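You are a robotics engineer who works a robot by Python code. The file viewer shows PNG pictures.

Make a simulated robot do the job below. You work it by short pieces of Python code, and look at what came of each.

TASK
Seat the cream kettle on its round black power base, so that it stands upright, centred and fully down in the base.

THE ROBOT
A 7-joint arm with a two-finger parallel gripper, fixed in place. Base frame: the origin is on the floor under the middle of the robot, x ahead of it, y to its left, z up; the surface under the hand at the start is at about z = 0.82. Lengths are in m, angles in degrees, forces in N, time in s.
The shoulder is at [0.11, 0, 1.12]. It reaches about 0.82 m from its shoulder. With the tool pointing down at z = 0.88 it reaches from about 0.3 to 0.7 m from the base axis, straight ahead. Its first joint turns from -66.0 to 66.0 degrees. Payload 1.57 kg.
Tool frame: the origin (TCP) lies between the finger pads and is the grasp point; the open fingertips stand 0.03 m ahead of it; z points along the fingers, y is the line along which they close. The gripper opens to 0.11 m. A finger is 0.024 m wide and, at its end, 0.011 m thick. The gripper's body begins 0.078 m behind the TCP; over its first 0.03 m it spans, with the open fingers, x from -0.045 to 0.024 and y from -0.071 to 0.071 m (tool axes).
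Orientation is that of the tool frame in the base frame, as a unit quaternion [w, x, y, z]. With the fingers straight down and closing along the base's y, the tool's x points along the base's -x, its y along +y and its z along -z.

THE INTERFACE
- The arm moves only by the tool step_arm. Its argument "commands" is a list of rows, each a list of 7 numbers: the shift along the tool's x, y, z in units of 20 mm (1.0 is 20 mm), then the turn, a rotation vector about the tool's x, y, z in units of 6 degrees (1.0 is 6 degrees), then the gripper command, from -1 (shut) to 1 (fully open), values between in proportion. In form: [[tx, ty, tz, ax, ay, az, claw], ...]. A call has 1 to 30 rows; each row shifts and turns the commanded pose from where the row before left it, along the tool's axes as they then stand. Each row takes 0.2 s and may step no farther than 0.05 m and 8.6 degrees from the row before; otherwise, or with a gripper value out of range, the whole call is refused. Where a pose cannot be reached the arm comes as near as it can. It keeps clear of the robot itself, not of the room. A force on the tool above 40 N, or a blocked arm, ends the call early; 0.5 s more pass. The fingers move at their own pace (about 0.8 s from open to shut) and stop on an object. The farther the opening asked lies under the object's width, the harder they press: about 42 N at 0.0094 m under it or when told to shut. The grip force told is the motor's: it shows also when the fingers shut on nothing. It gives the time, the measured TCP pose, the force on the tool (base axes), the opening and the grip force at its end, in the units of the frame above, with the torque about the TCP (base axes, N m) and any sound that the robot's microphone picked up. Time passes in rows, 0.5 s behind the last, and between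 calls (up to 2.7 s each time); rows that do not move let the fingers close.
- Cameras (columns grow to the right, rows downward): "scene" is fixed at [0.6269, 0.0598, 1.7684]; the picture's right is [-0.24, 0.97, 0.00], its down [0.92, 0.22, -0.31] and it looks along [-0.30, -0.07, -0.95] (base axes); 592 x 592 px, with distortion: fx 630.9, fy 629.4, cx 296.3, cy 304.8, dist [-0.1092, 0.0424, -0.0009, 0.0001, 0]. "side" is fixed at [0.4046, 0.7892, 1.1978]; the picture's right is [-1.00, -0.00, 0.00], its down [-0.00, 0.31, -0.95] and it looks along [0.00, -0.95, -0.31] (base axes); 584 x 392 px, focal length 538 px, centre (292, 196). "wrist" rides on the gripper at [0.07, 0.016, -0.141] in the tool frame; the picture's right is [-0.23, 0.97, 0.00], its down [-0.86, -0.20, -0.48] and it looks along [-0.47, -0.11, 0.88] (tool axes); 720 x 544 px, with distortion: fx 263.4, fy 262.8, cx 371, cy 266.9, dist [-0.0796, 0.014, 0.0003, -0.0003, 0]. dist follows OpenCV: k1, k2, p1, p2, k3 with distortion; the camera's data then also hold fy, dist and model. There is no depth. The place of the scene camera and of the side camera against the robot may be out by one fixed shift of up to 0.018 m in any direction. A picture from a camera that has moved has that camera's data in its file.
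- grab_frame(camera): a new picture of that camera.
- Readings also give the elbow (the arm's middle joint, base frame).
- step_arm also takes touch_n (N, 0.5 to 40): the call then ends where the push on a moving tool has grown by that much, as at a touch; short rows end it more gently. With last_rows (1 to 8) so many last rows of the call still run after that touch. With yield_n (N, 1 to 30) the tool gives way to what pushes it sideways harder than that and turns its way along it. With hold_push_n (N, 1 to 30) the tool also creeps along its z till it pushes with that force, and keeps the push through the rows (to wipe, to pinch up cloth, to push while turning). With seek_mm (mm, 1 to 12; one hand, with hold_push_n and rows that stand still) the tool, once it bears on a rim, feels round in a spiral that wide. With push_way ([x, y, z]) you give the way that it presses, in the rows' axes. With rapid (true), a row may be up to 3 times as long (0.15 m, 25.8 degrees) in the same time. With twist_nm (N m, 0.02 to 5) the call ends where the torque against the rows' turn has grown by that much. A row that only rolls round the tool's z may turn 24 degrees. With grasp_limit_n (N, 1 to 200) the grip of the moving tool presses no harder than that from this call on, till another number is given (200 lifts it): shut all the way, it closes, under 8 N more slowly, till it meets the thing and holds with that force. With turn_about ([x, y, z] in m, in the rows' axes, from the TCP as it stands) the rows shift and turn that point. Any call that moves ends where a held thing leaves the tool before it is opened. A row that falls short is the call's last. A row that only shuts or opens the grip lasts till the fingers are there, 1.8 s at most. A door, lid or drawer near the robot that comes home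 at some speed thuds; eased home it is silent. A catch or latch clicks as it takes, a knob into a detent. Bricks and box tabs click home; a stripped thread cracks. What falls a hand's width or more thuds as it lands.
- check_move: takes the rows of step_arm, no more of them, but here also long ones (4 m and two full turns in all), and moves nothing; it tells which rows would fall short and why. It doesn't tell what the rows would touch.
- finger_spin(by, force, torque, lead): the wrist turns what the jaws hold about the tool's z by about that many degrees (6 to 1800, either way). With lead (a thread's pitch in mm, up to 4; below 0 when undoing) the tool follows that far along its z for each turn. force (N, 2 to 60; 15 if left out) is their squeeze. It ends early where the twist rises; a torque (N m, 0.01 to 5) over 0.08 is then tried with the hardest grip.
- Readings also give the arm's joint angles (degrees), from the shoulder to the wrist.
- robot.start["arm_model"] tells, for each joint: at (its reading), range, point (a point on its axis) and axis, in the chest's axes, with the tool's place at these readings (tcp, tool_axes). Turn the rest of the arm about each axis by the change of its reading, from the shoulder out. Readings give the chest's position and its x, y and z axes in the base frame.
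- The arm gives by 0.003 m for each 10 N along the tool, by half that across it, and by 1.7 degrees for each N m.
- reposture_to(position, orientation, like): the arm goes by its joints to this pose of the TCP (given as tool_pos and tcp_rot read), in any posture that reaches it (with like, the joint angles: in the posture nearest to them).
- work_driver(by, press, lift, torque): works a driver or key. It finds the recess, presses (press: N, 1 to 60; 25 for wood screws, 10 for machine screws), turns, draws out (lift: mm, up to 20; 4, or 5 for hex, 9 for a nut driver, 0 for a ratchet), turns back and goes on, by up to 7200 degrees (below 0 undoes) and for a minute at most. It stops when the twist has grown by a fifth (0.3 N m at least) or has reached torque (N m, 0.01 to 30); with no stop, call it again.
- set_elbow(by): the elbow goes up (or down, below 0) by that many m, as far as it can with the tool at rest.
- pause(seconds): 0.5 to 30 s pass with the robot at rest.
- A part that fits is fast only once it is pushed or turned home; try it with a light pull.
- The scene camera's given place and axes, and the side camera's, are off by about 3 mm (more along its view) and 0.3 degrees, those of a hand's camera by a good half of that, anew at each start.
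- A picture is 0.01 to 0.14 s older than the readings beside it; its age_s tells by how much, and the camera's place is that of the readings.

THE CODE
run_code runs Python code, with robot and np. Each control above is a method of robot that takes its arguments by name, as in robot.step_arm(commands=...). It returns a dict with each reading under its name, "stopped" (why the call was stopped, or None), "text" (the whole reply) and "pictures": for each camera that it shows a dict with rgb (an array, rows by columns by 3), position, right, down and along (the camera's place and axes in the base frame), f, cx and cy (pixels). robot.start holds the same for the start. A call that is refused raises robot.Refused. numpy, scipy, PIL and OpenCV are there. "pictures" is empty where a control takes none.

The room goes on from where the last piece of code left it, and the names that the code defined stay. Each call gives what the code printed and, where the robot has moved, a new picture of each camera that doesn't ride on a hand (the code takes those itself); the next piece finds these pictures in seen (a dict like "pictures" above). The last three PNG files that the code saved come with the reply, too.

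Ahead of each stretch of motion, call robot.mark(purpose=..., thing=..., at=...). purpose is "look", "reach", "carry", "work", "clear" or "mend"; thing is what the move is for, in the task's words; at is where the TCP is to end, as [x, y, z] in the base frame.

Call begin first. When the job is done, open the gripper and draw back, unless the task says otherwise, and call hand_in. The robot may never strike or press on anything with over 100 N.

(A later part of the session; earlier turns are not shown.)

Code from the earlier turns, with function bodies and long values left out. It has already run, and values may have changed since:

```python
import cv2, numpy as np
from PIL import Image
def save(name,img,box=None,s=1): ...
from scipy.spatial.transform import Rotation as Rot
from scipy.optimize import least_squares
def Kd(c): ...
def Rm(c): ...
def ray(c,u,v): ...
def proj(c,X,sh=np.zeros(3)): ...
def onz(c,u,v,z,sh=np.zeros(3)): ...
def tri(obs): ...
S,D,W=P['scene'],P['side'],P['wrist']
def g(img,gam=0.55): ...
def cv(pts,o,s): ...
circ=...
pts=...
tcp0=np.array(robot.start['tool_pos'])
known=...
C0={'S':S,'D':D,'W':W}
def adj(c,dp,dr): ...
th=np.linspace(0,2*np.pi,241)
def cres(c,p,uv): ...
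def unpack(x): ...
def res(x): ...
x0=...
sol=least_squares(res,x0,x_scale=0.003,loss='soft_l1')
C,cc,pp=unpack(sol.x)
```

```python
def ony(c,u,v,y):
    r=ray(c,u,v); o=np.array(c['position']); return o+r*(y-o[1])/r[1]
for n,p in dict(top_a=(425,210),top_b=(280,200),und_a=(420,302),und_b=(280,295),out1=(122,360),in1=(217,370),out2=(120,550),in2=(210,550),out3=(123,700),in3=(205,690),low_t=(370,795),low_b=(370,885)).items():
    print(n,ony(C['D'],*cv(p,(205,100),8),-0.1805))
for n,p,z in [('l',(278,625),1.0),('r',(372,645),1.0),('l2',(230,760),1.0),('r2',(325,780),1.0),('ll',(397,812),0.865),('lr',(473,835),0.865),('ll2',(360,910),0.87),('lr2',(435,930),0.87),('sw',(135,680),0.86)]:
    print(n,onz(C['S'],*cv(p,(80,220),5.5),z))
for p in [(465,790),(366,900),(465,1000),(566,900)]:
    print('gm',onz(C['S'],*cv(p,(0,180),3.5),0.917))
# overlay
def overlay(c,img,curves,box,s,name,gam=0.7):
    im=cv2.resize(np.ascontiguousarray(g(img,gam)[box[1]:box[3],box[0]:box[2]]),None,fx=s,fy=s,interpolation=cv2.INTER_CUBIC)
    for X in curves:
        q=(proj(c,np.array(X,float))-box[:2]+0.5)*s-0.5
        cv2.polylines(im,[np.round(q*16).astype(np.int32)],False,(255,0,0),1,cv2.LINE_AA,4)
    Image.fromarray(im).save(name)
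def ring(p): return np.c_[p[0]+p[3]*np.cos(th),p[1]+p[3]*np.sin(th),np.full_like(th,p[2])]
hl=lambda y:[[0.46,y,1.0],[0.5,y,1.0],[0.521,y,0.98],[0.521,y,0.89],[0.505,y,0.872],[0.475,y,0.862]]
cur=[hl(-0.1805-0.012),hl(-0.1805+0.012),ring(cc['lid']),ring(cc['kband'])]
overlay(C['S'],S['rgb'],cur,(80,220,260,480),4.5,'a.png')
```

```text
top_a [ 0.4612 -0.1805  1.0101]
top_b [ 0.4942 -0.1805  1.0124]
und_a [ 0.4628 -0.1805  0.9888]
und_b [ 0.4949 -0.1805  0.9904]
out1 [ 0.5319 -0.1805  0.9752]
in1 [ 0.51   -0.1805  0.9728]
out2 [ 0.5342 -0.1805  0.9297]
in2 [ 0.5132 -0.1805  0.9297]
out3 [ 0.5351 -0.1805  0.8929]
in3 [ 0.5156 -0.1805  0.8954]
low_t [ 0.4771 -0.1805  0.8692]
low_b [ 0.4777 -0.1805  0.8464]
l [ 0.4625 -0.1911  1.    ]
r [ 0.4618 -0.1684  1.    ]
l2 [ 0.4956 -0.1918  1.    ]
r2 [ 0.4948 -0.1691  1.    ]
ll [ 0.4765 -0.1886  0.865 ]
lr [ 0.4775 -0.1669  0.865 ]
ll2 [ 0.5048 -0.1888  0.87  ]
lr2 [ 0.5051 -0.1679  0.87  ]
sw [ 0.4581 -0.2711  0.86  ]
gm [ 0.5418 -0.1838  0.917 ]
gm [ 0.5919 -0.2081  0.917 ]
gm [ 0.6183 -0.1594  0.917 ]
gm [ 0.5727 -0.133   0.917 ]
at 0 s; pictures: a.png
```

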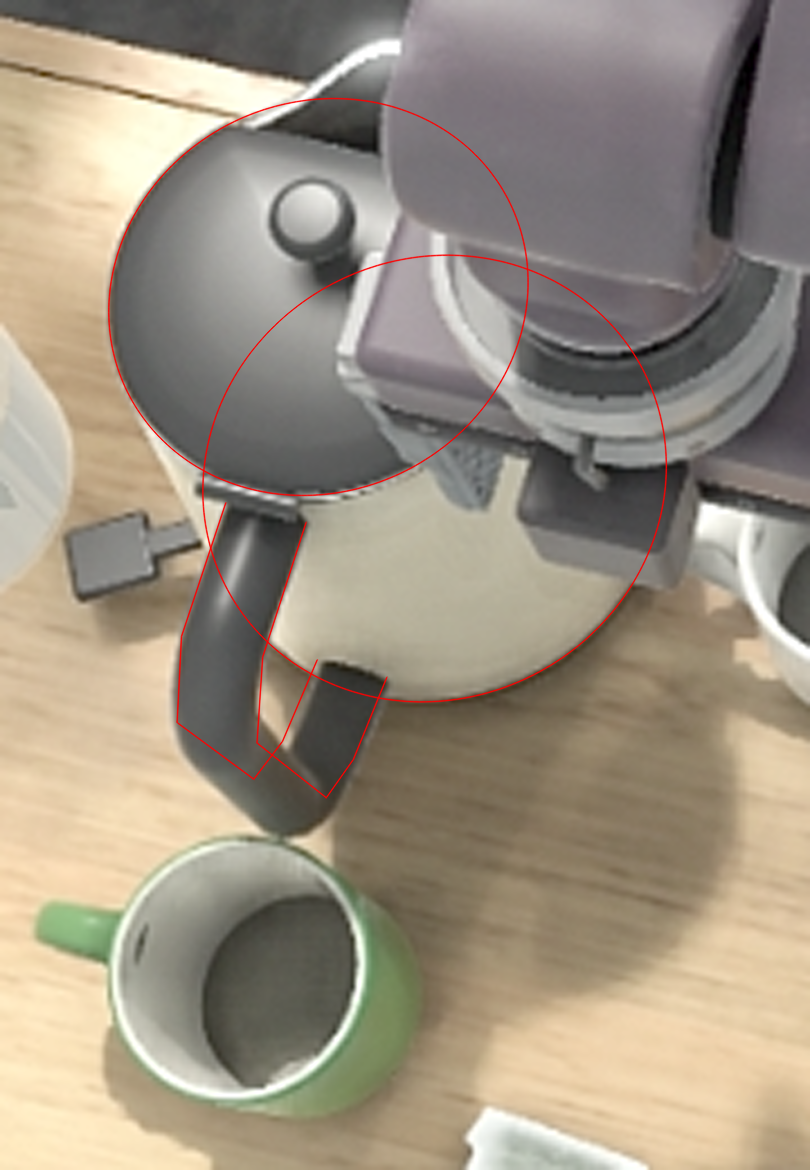

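```python
def q2R(q): return Rot.from_quat([q[1],q[2],q[3],q[0]])
RD=Rot.from_matrix(np.diag([-1.,1,-1]))
def rows_from(p0,R0,poses):
    rows=[];p=np.array(p0,float);R=R0
    for pn,Rn,cl in poses:
        d=R.inv().apply(np.array(pn)-p)/0.02
        a=np.degrees((R.inv()*Rn).as_rotvec())/6
        rows.append([*map(float,d),*map(float,a),float(cl)]);p=np.array(pn,float);R=Rn
    return rows
from scipy.special import comb
def bez(ctrl,n):
    ctrl=np.array(ctrl,float);m=len(ctrl)-1;t=np.linspace(0,1,400)
    B=sum(comb(m,i)*((1-t)**(m-i)*t**i)[:,None]*ctrl[i] for i in range(m+1))
    L=np.r_[0,np.cumsum(np.linalg.norm(np.diff(B,axis=0),axis=1))]
    u=np.arange(1,n+1)/n; s=(1-np.cos(np.pi*u))/2
    return np.array([[np.interp(si*L[-1],L,B[:,k]) for k in range(3)] for si in s]),s
def slerp(R0,R1,s): return R0*Rot.from_rotvec((R0.inv()*R1).as_rotvec()*s)
def show(r): print(r['text'])
last=robot.start
p0=np.array(last['tool_pos']);R0=q2R(last['tcp_rot'])
pre=np.array([0.518,-0.180,1.055])
ps,s=bez([p0,[0.50,-0.13,1.098],[0.518,-0.180,1.095],pre],9)
rows=rows_from(p0,R0,[(p,slerp(R0,RD,si),1-0.9*si) for p,si in zip(ps,s)])
print(robot.check_move(commands=rows+[[0,0,4.9,0,0,0,0],[0,0,-6.5,0,0,0,0],[-3.35,16.7,0,0,0,0,0],[0,0,6,0,0,0,0]])['text'])
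robot.mark(purpose='reach',thing='cream kettle',at=[0.518,-0.180,0.958])
last=robot.step_arm(commands=rows);show(last)
W1=robot.grab_frame(camera='wrist')['pictures']['wrist']
hl=lambda y:[[0.46,y,1.0],[0.5,y,1.0],[0.521,y,0.98],[0.525,y,0.89],[0.505,y,0.867],[0.475,y,0.858]]
cur=[hl(-0.180-0.011),hl(-0.180+0.011),ring(cc['lid'])]
overlay(W1,W1['rgb'],cur,(200,60,560,380),3,'a.png')
```

```text
every row is in reach
t: 2.3
tool_pos: [0.5196, -0.1808, 1.0557]
tcp_rot: [0.0, -0.001, 1.0, -0.001]
force: [0.7, -0.6, -0.1]
ft_torque: [-0.04, 0.01, 0.02]
finger_gap: 0.062
gripper_force: 0.1
joint angles: [16.6, 35.3, -2.1, 81.5, 1.4, 63.2, -19.1]
elbow: [0.3164, -0.0628, 1.3798]
joints allow a turn about the tool's z of: [220.0, -210.0]
chest position: [0.1107, -0.0007, 1.1187]
chest axes: [[1.0, 0.0, 0.0], [0.0, 1.0, 0.0], [0.0, 0.0, 1.0]]
at 2 s; pictures: scene, side, a.png
```

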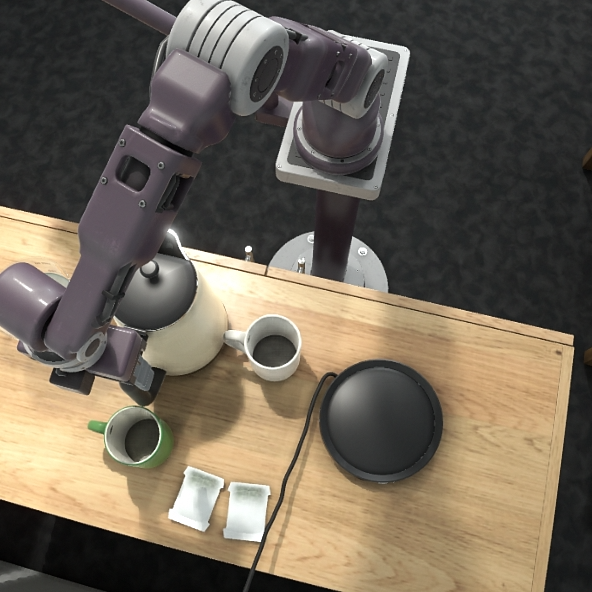

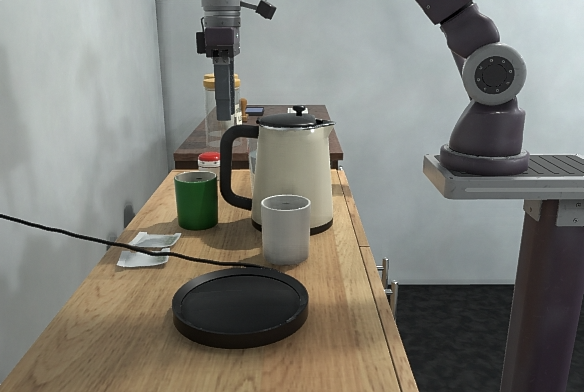

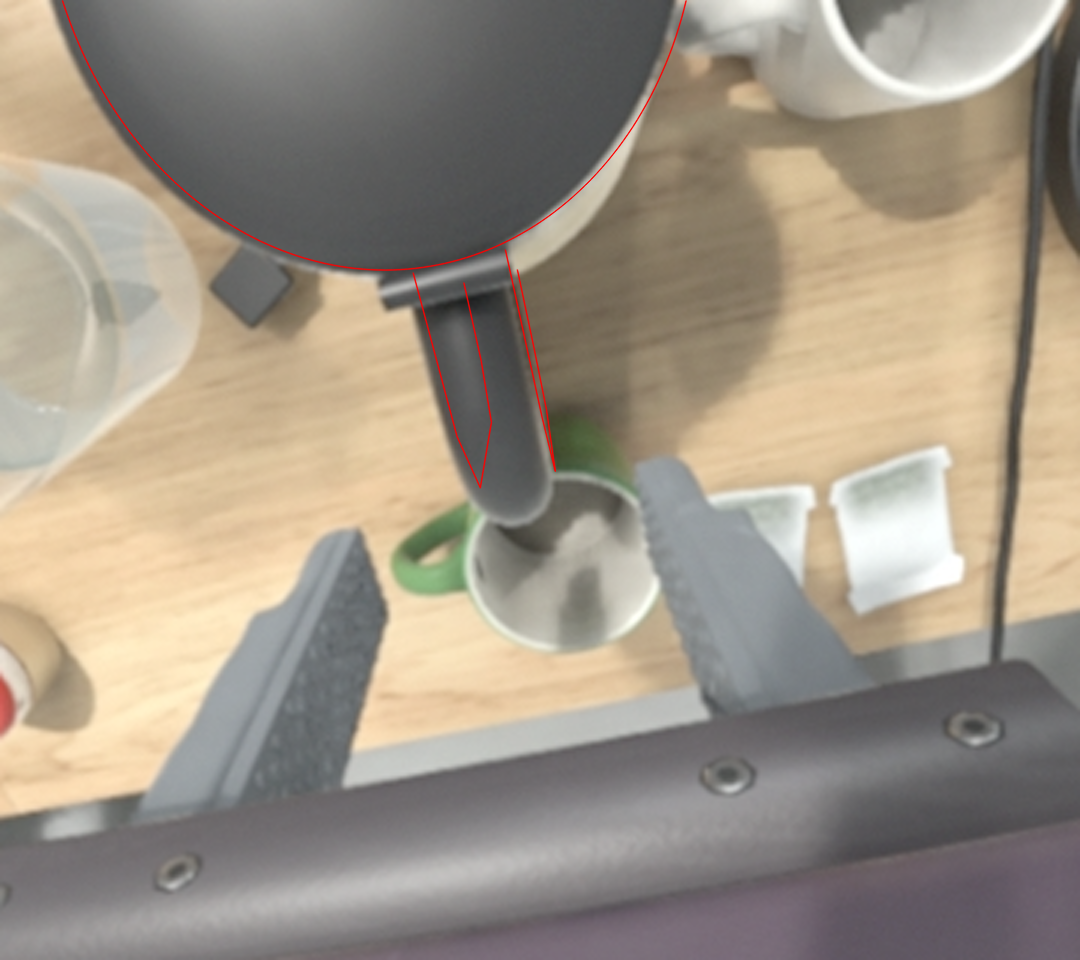

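```python
t=np.array(last['tool_pos'])
def fing(t,y): return [t+[-.012,y,0.06],t+[-.012,y,-.03],t+[.012,y,-.03],t+[.012,y,.06]]
overlay(C['D'],seen['side']['rgb'],[fing(t,0.042),hl(-0.18)],(185,0,345,220),5,'a.png')
overlay(W1,W1['rgb'],[fing(t,0.031),fing(t,-0.031)],(200,60,560,380),3,'b.png')
```

```text
at 2 s; pictures: a.png, b.png
```

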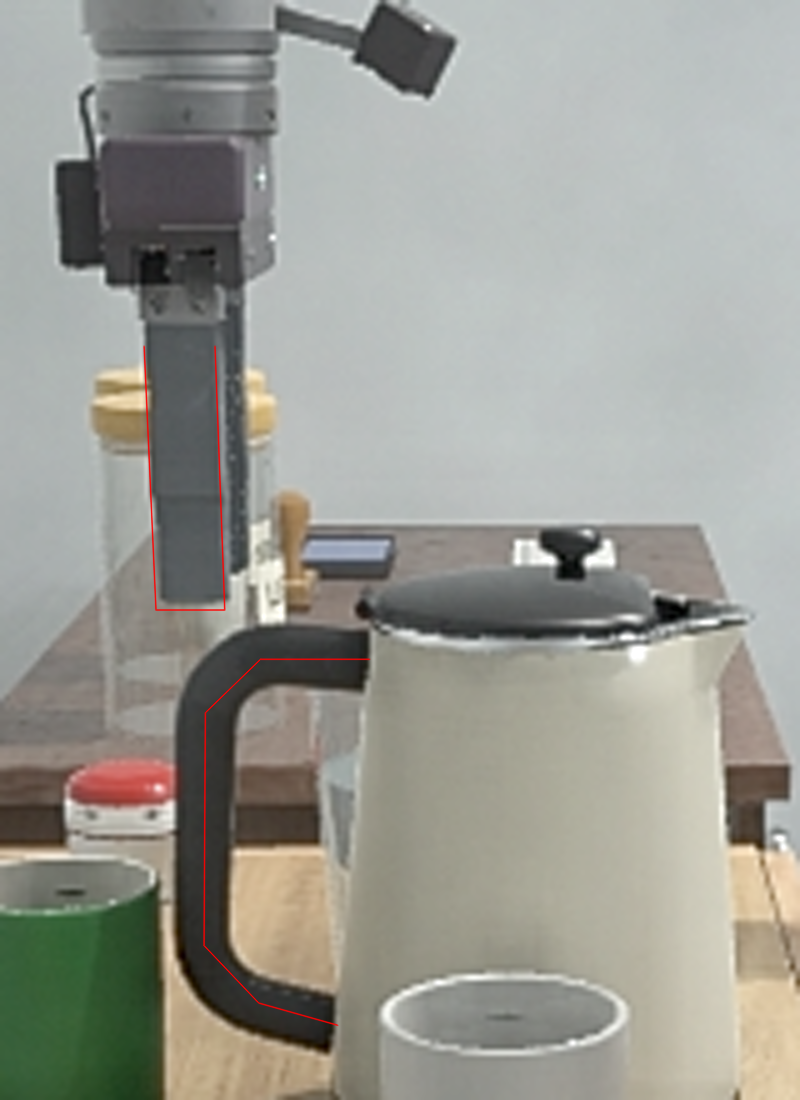

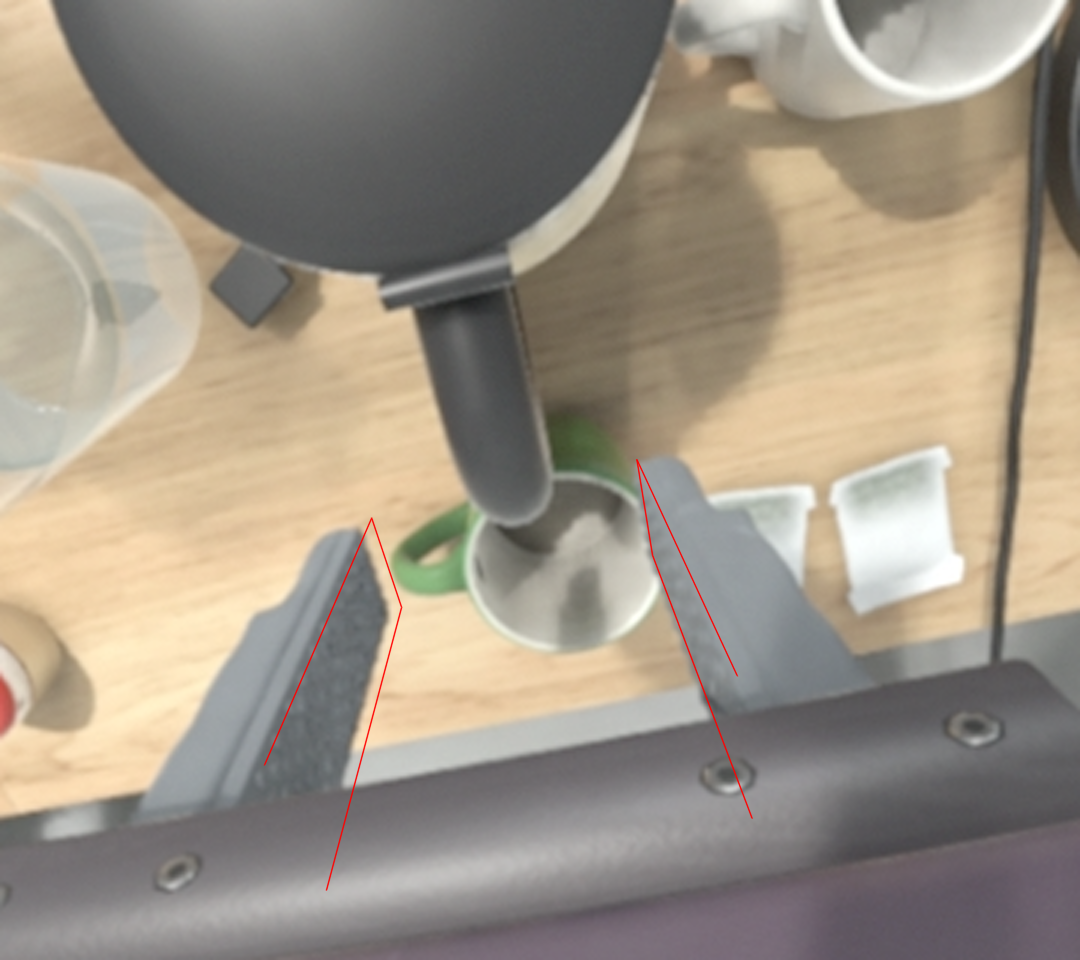

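```python
p0=np.array(last['tool_pos']);R0=q2R(last['tcp_rot'])
gp=np.array([0.517,-0.180,0.955])
ps,s=bez([p0,gp],7)
poses=[(p,slerp(R0,RD,si),0.1) for p,si in zip(ps,s)]+[(gp,RD,-1),(gp,RD,-1)]
robot.mark(purpose='reach',thing='cream kettle',at=gp.tolist())
last=robot.step_arm(commands=rows_from(p0,R0,poses));show(last)
G0=last
W2=robot.grab_frame(camera='wrist')['pictures']['wrist']
D2=robot.grab_frame(camera='side')['pictures']['side']
S2=robot.grab_frame(camera='scene')['pictures']['scene']
overlay(W2,W2['rgb'],cur,(0,0,720,544),1.5,'a.png')
overlay(C['D'],D2['rgb'],[hl(-0.18),ring(cc['lid']),ring(cc['kband'])],(185,40,345,250),5,'b.png')
```

```text
t: 5.4
tool_pos: [0.5167, -0.1806, 0.9544]
tcp_rot: [0.0, -0.001, 1.0, 0.0]
force: [0.5, -0.1, 0.1]
mean force: [-0.37, -0.47, 0.14]
ft_torque: [0.05, -0.01, 0.0]
finger_gap: 0.0237
gripper_force: 42.1
joint angles: [16.3, 43.8, -2.6, 91.3, 2.6, 45.0, -20.2]
elbow: [0.3503, -0.0717, 1.344]
joints allow a turn about the tool's z of: [230.0, -210.0]
chest position: [0.1107, -0.0007, 1.1187]
chest axes: [[1.0, 0.0, 0.0], [0.0, 1.0, 0.0], [0.0, 0.0, 1.0]]
at 7 s; pictures: scene, side, a.png, b.png
```

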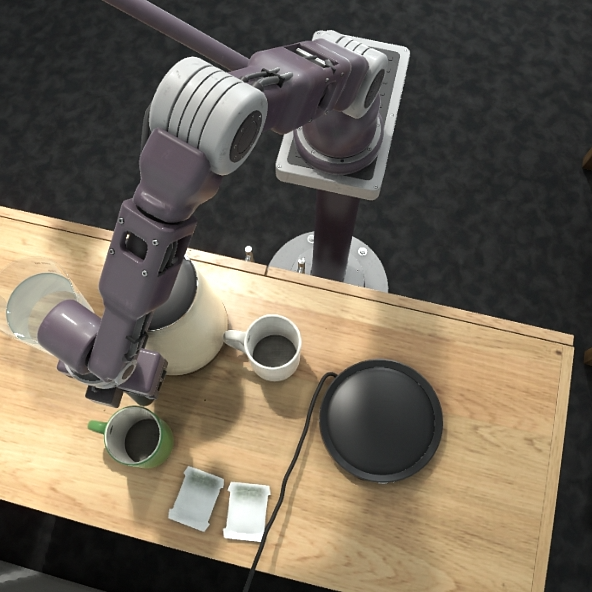

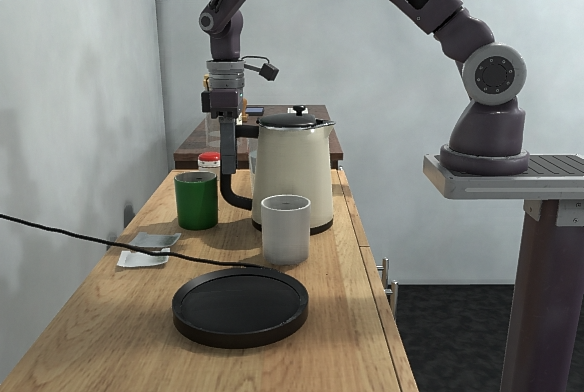

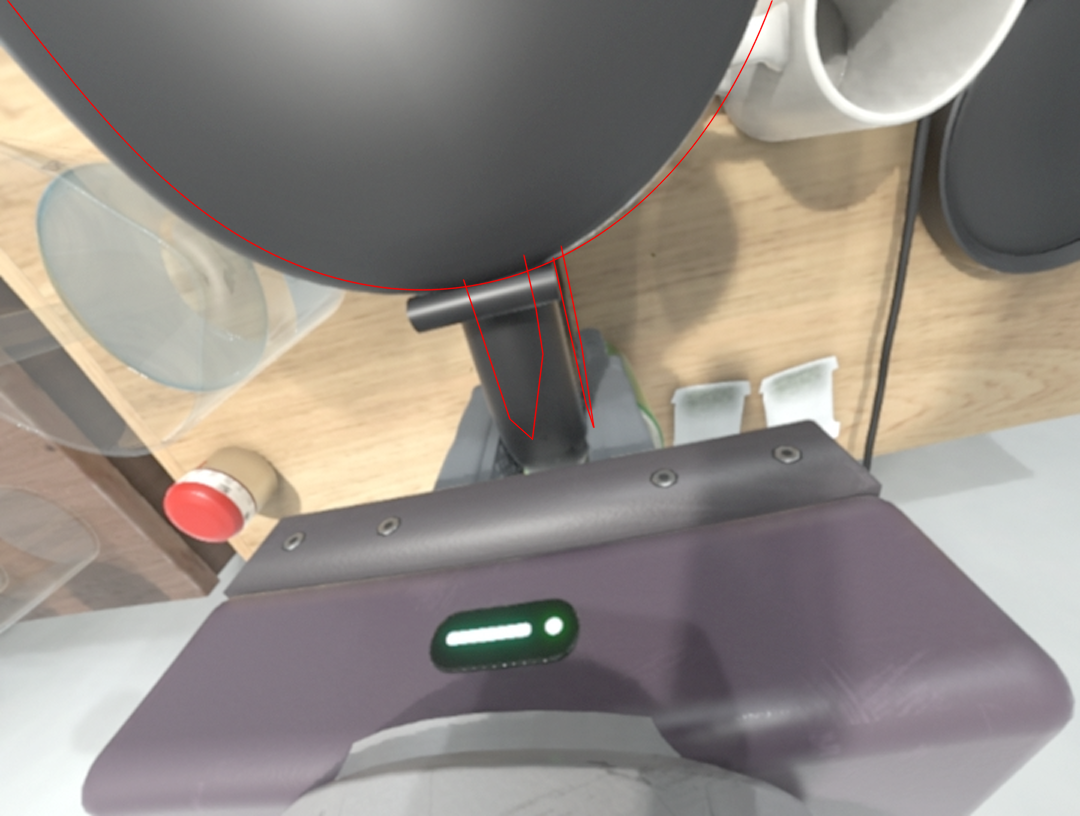

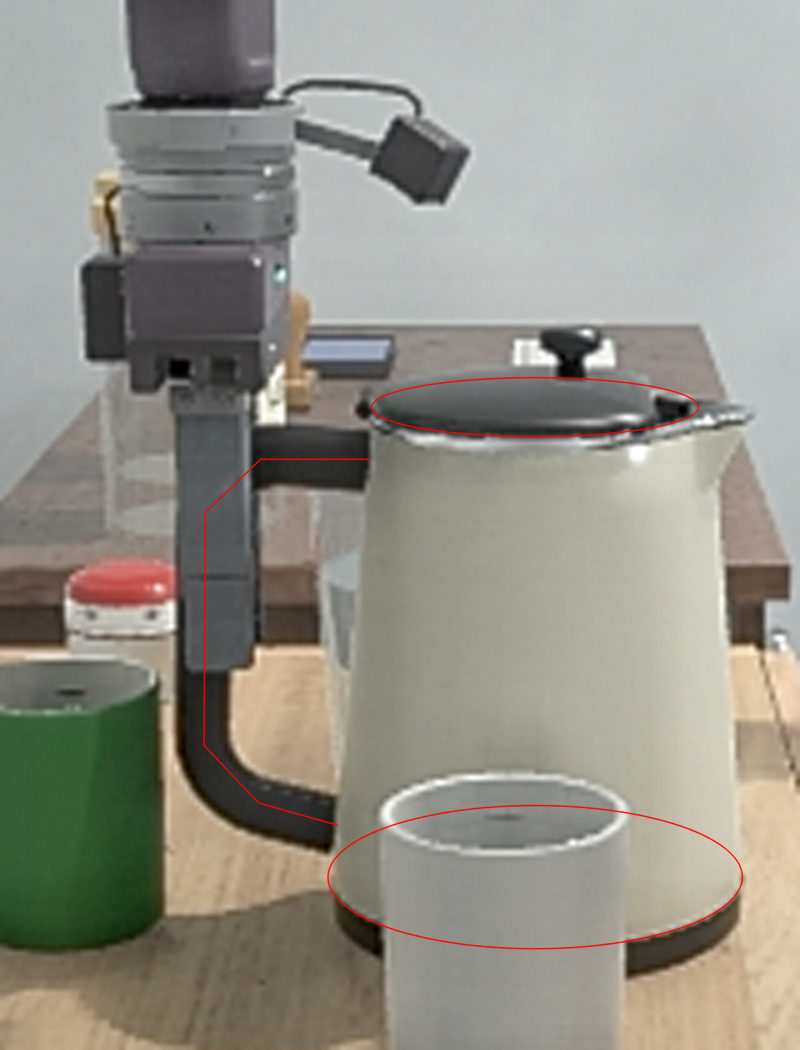

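```python
cmd=gp.copy(); Rc=RD
tg=gp+[-0.005,0,0.04]
ps,s=bez([cmd,tg],5)
robot.mark(purpose='carry',thing='cream kettle',at=[0.584,0.154,0.967])
last=robot.step_arm(commands=rows_from(cmd,Rc,[(p,RD,-1) for p in ps]));show(last);cmd=tg
W3=robot.grab_frame(camera='wrist')['pictures']['wrist']
D3=robot.grab_frame(camera='side')['pictures']['side']
def moved(X,r):
    Ra=q2R(G0['tcp_rot']);Rb=q2R(r['tcp_rot'])
    return (Rb*Ra.inv()).apply(np.array(X,float)-G0['tool_pos'])+r['tool_pos']
overlay(W3,W3['rgb'],[moved(X,last) for X in cur],(0,0,720,544),1.5,'a.png')
overlay(C['D'],D3['rgb'],[moved(X,last) for X in [hl(-0.18),ring(cc['lid']),ring(cc['kband'])]],(185,40,345,250),5,'b.png')
```

```text
t: 9.4
tool_pos: [0.5112, -0.1795, 0.9941]
tcp_rot: [0.006, -0.001, 1.0, 0.004]
force: [-2.0, 0.3, -10.4]
ft_torque: [0.06, -0.35, 0.0]
finger_gap: 0.0237
gripper_force: 41.6
joint angles: [17.0, 38.7, -2.3, 90.6, 2.7, 50.1, -20.5]
elbow: [0.3294, -0.069, 1.3652]
joints allow a turn about the tool's z of: [230.0, -200.0]
chest position: [0.1108, -0.0007, 1.1187]
chest axes: [[1.0, 0.0, -0.0001], [0.0, 1.0, 0.0], [0.0001, 0.0, 1.0]]
at 11 s; pictures: scene, side, a.png, b.png
```

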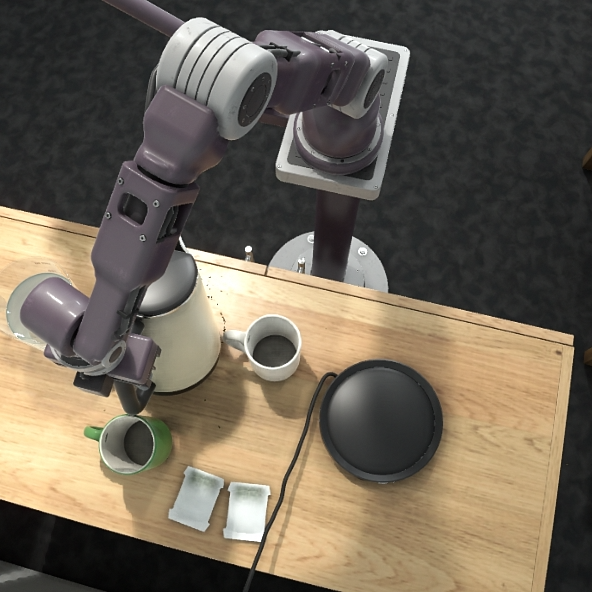

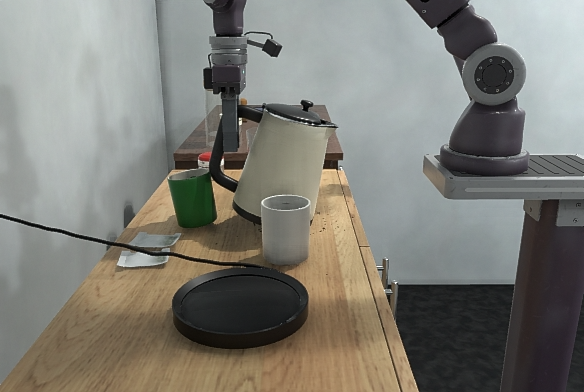

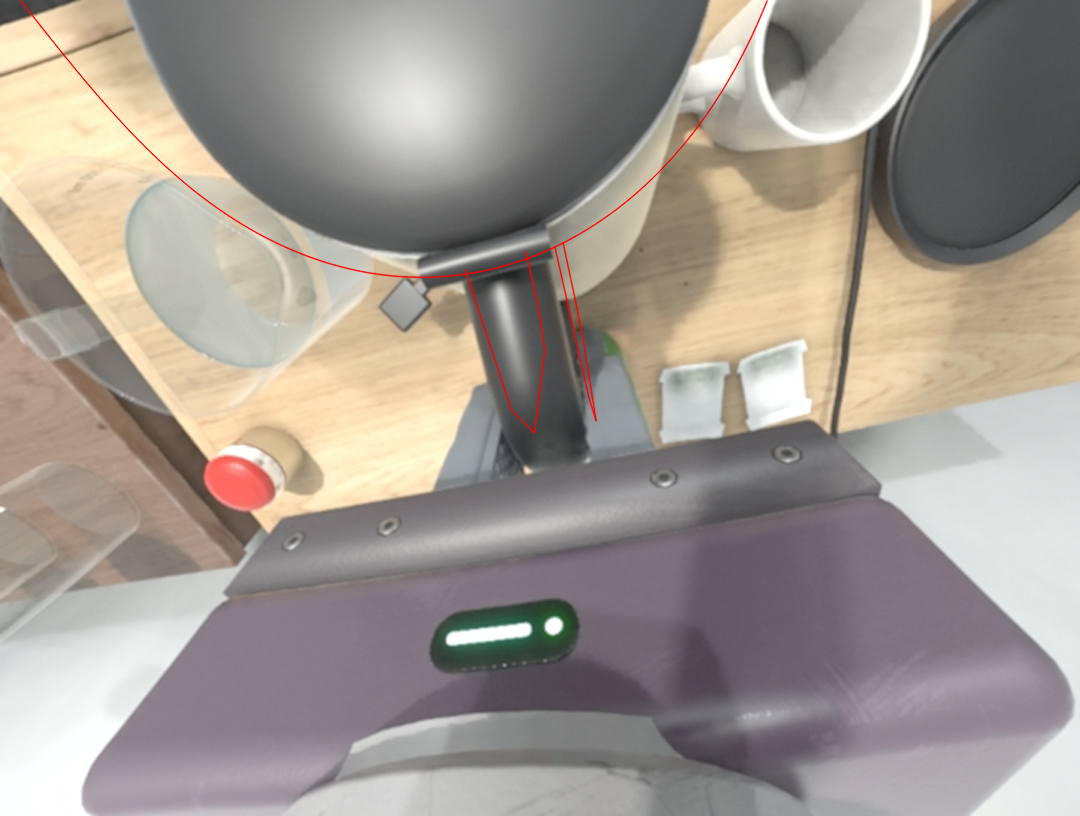

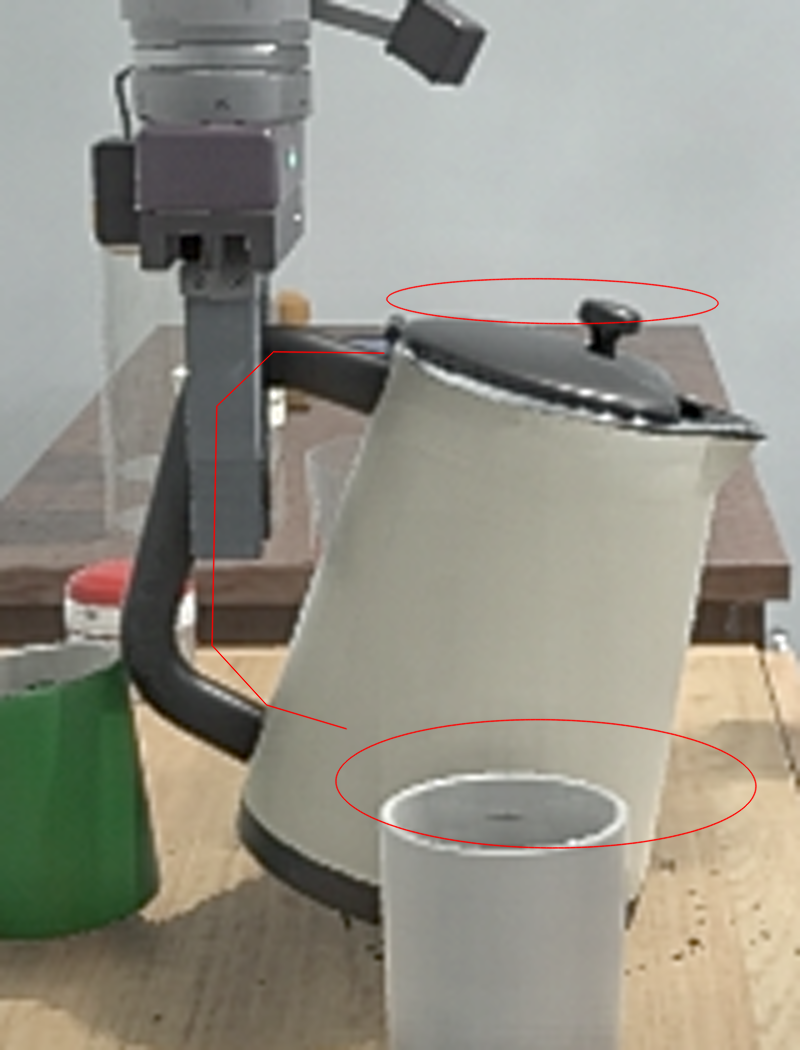

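```python
robot.mark(purpose='mend',thing='cream kettle',at=gp.tolist())
r=robot.pause(seconds=1.0);show(r);last=r
W3=robot.grab_frame(camera='wrist')['pictures']['wrist']
D3=robot.grab_frame(camera='side')['pictures']['side']
S3=robot.grab_frame(camera='scene')['pictures']['scene']
save('a.png',g(D3['rgb'],0.7),(160,80,350,250),6)
save('b.png',g(S3['rgb'],0.8),(70,230,290,490),4.5)
```

```text
t: 12.6
tool_pos: [0.5113, -0.1797, 0.994]
tcp_rot: [0.005, -0.001, 1.0, 0.004]
force: [-1.7, 0.3, -10.4]
mean force: [-1.83, 0.5, -9.76]
ft_torque: [0.05, -0.33, -0.07]
finger_gap: 0.0237
gripper_force: 42.3
joint angles: [17.0, 38.8, -2.4, 90.5, 2.6, 50.3, -20.5]
elbow: [0.3305, -0.0701, 1.3638]
chest position: [0.1108, -0.0007, 1.1187]
chest axes: [[1.0, 0.0, -0.0001], [0.0, 1.0, 0.0], [0.0001, 0.0, 1.0]]
at 13 s; pictures: scene, side, a.png, b.png
```

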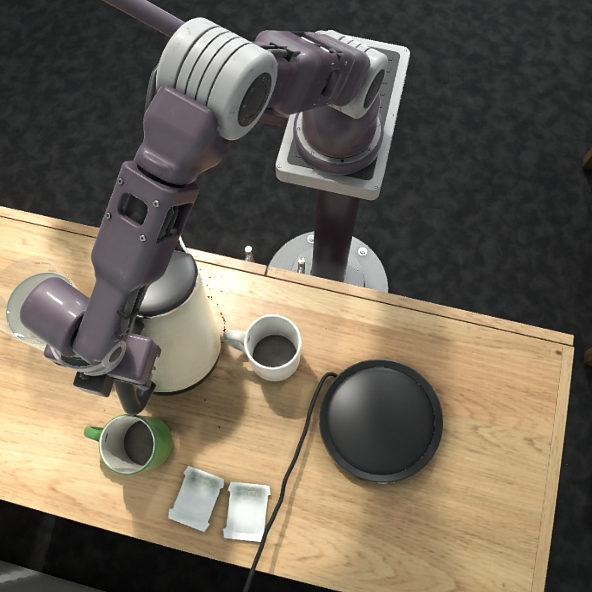

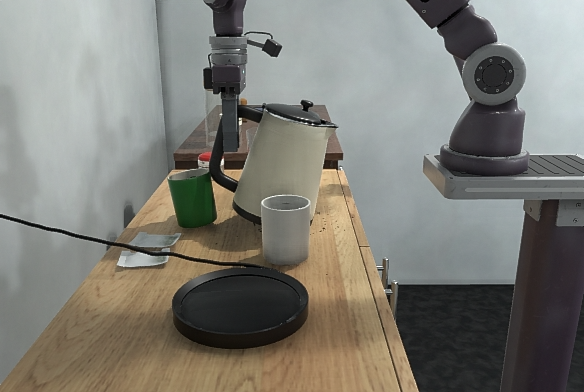

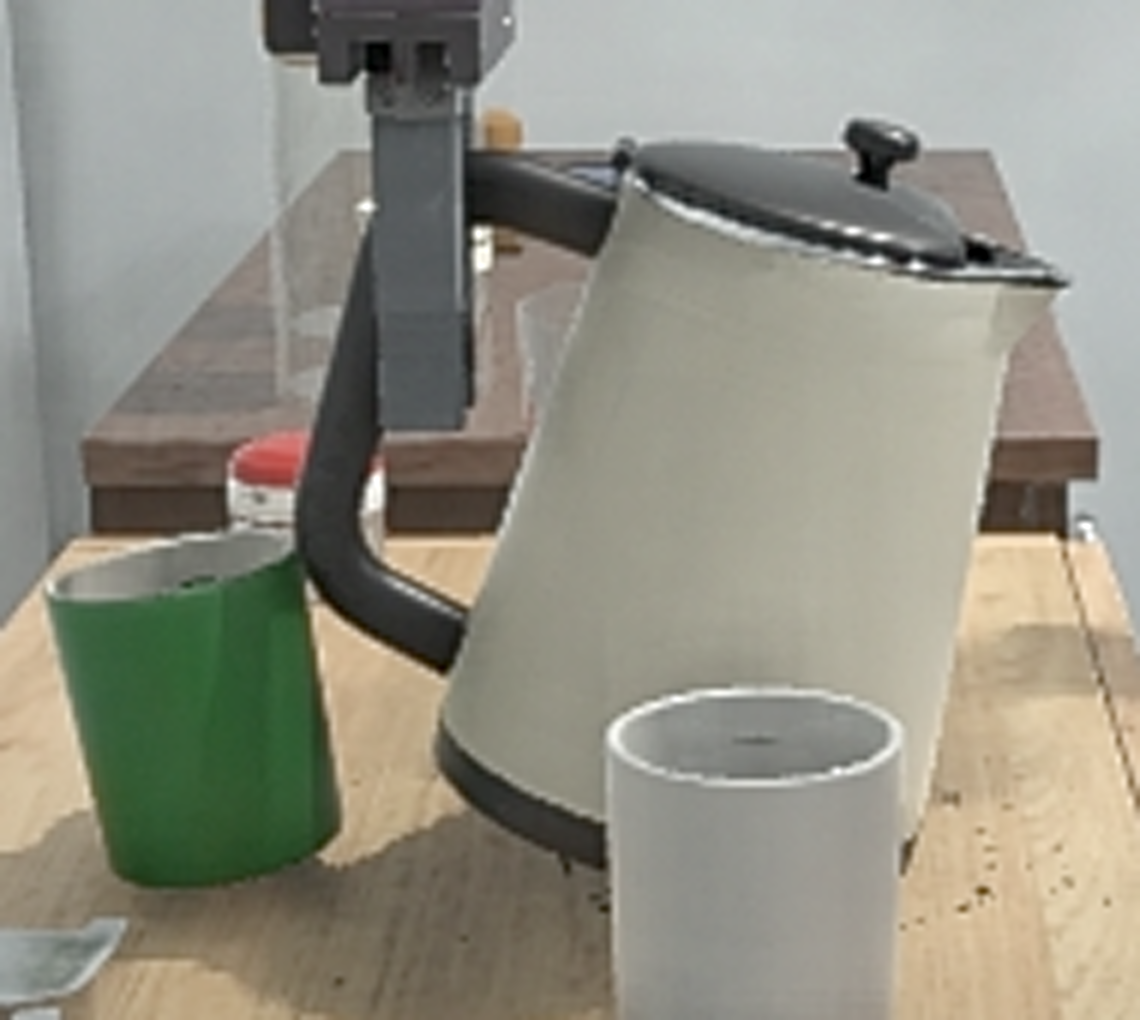

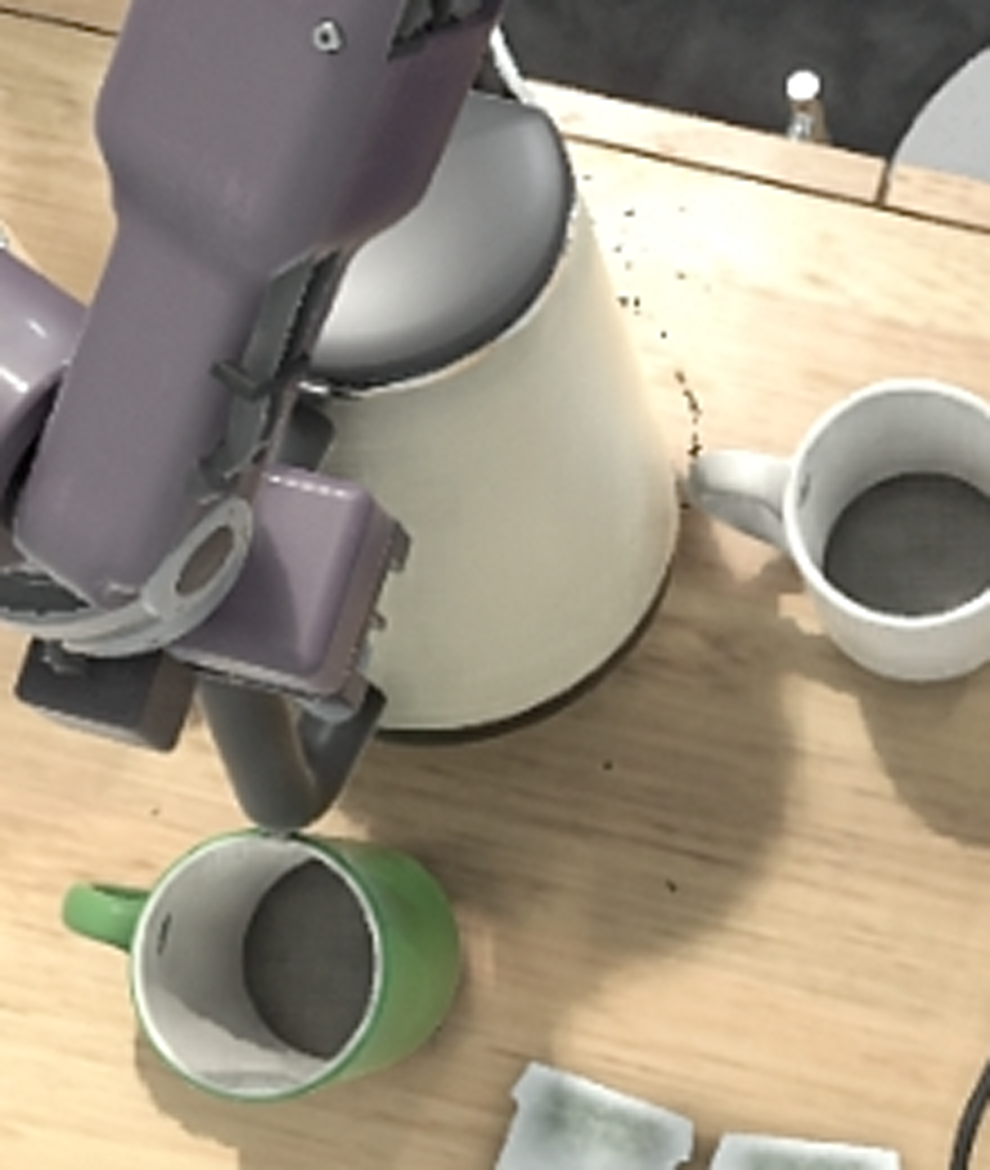

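```python
A0={'knob':(752,65),'hinge':(425,170),'spout':(1043,183),'und_a':(420,302),'low_t':(372,795),'low_b':(368,885),'band':(376,945)}
A3={'knob':(882,139),'hinge':(626,153),'spout':(1070,280),'und_a':(598,256),'low_t':(470,610),'low_b':(450,672),'band':(441,720)}
X0=np.array([ony(C['D'],*cv(A0[k],(205,100),8),-0.180) for k in A0])[:,[0,2]]
X3=np.array([ony(C['D'],*cv(A3[k],(160,80),6),-0.180) for k in A0])[:,[0,2]]
def fit2(X0,X3):
    a=X0-X0.mean(0);b=X3-X3.mean(0)
    ang=np.arctan2((a[:,0]*b[:,1]-a[:,1]*b[:,0]).sum(),(a*b).sum())
    R=np.array([[np.cos(ang),-np.sin(ang)],[np.sin(ang),np.cos(ang)]]);t=X3.mean(0)-R@X0.mean(0)
    return ang,R,t
ang,R2,t2=fit2(X0,X3);print(np.degrees(ang),X0@R2.T+t2-X3);print(X0)
print('front edge',R2@[0.3215,0.825]+t2,'com',R2@[0.402,0.90]+t2)
d=(np.array(last['tool_pos'])-G0['tool_pos'])[[0,2]]
print('pivot',np.linalg.solve(R2-np.eye(2),d-t2))
```

```text
14.043665857470353 [[-0.0006 -0.0002]
 [ 0.0004 -0.0011]
 [-0.0009  0.0004]
 [ 0.0005  0.0009]
 [ 0.0006  0.0006]
 [ 0.0006 -0.0007]
 [-0.0006  0.    ]]
[[0.3866 1.0433]
 [0.461  1.0194]
 [0.3202 1.0165]
 [0.4627 0.9889]
 [0.4766 0.8694]
 [0.4781 0.8466]
 [0.4766 0.8312]]
front edge [0.3614 0.8245] com [0.4213 0.9167]
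pivot [0.5071 0.989 ]
at 13 s; pictures: none, as the robot has not moved
```

```python
tg=np.array([0.513,-0.180,0.955])
n=16
ps=[cmd+(tg-cmd)*(i+1)/n for i in range(n)]
robot.mark(purpose='mend',thing='cream kettle',at=tg.tolist())
last=robot.step_arm(commands=rows_from(cmd,RD,[(p,RD,-1) for p in ps]),touch_n=28);show(last)
D4=robot.grab_frame(camera='side')['pictures']['side']
S4=robot.grab_frame(camera='scene')['pictures']['scene']
W4=robot.grab_frame(camera='wrist')['pictures']['wrist']
save('a.png',g(D4['rgb'],0.7),(160,80,350,250),6)
save('b.png',g(S4['rgb'],0.8),(70,230,290,490),4.5)
overlay(W4,W4['rgb'],[moved(X,last) for X in cur],(0,0,720,544),1.5,'c.png')
```

```text
t: 14.6
tool_pos: [0.5157, -0.181, 0.991]
tcp_rot: [0.001, 0.0, 1.0, -0.001]
force: [-1.3, 0.3, -8.3]
ft_torque: [-0.02, -0.27, 0.0]
finger_gap: 0.0238
gripper_force: 42.0
joint angles: [16.4, 40.1, -2.5, 88.7, 2.0, 51.3, -19.5]
elbow: [0.3346, -0.0698, 1.3595]
joints allow a turn about the tool's z of: [230.0, -210.0]
chest position: [0.1108, -0.0007, 1.1187]
chest axes: [[1.0, 0.0, -0.0001], [0.0, 1.0, 0.0], [0.0001, 0.0, 1.0]]
stopped in row 7: the force on the tool changed by as much as was asked; the commanded pose now lies on the row's line, as far along as the tool got
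at 15 s; pictures: scene, side, a.png, b.png, c.png
```

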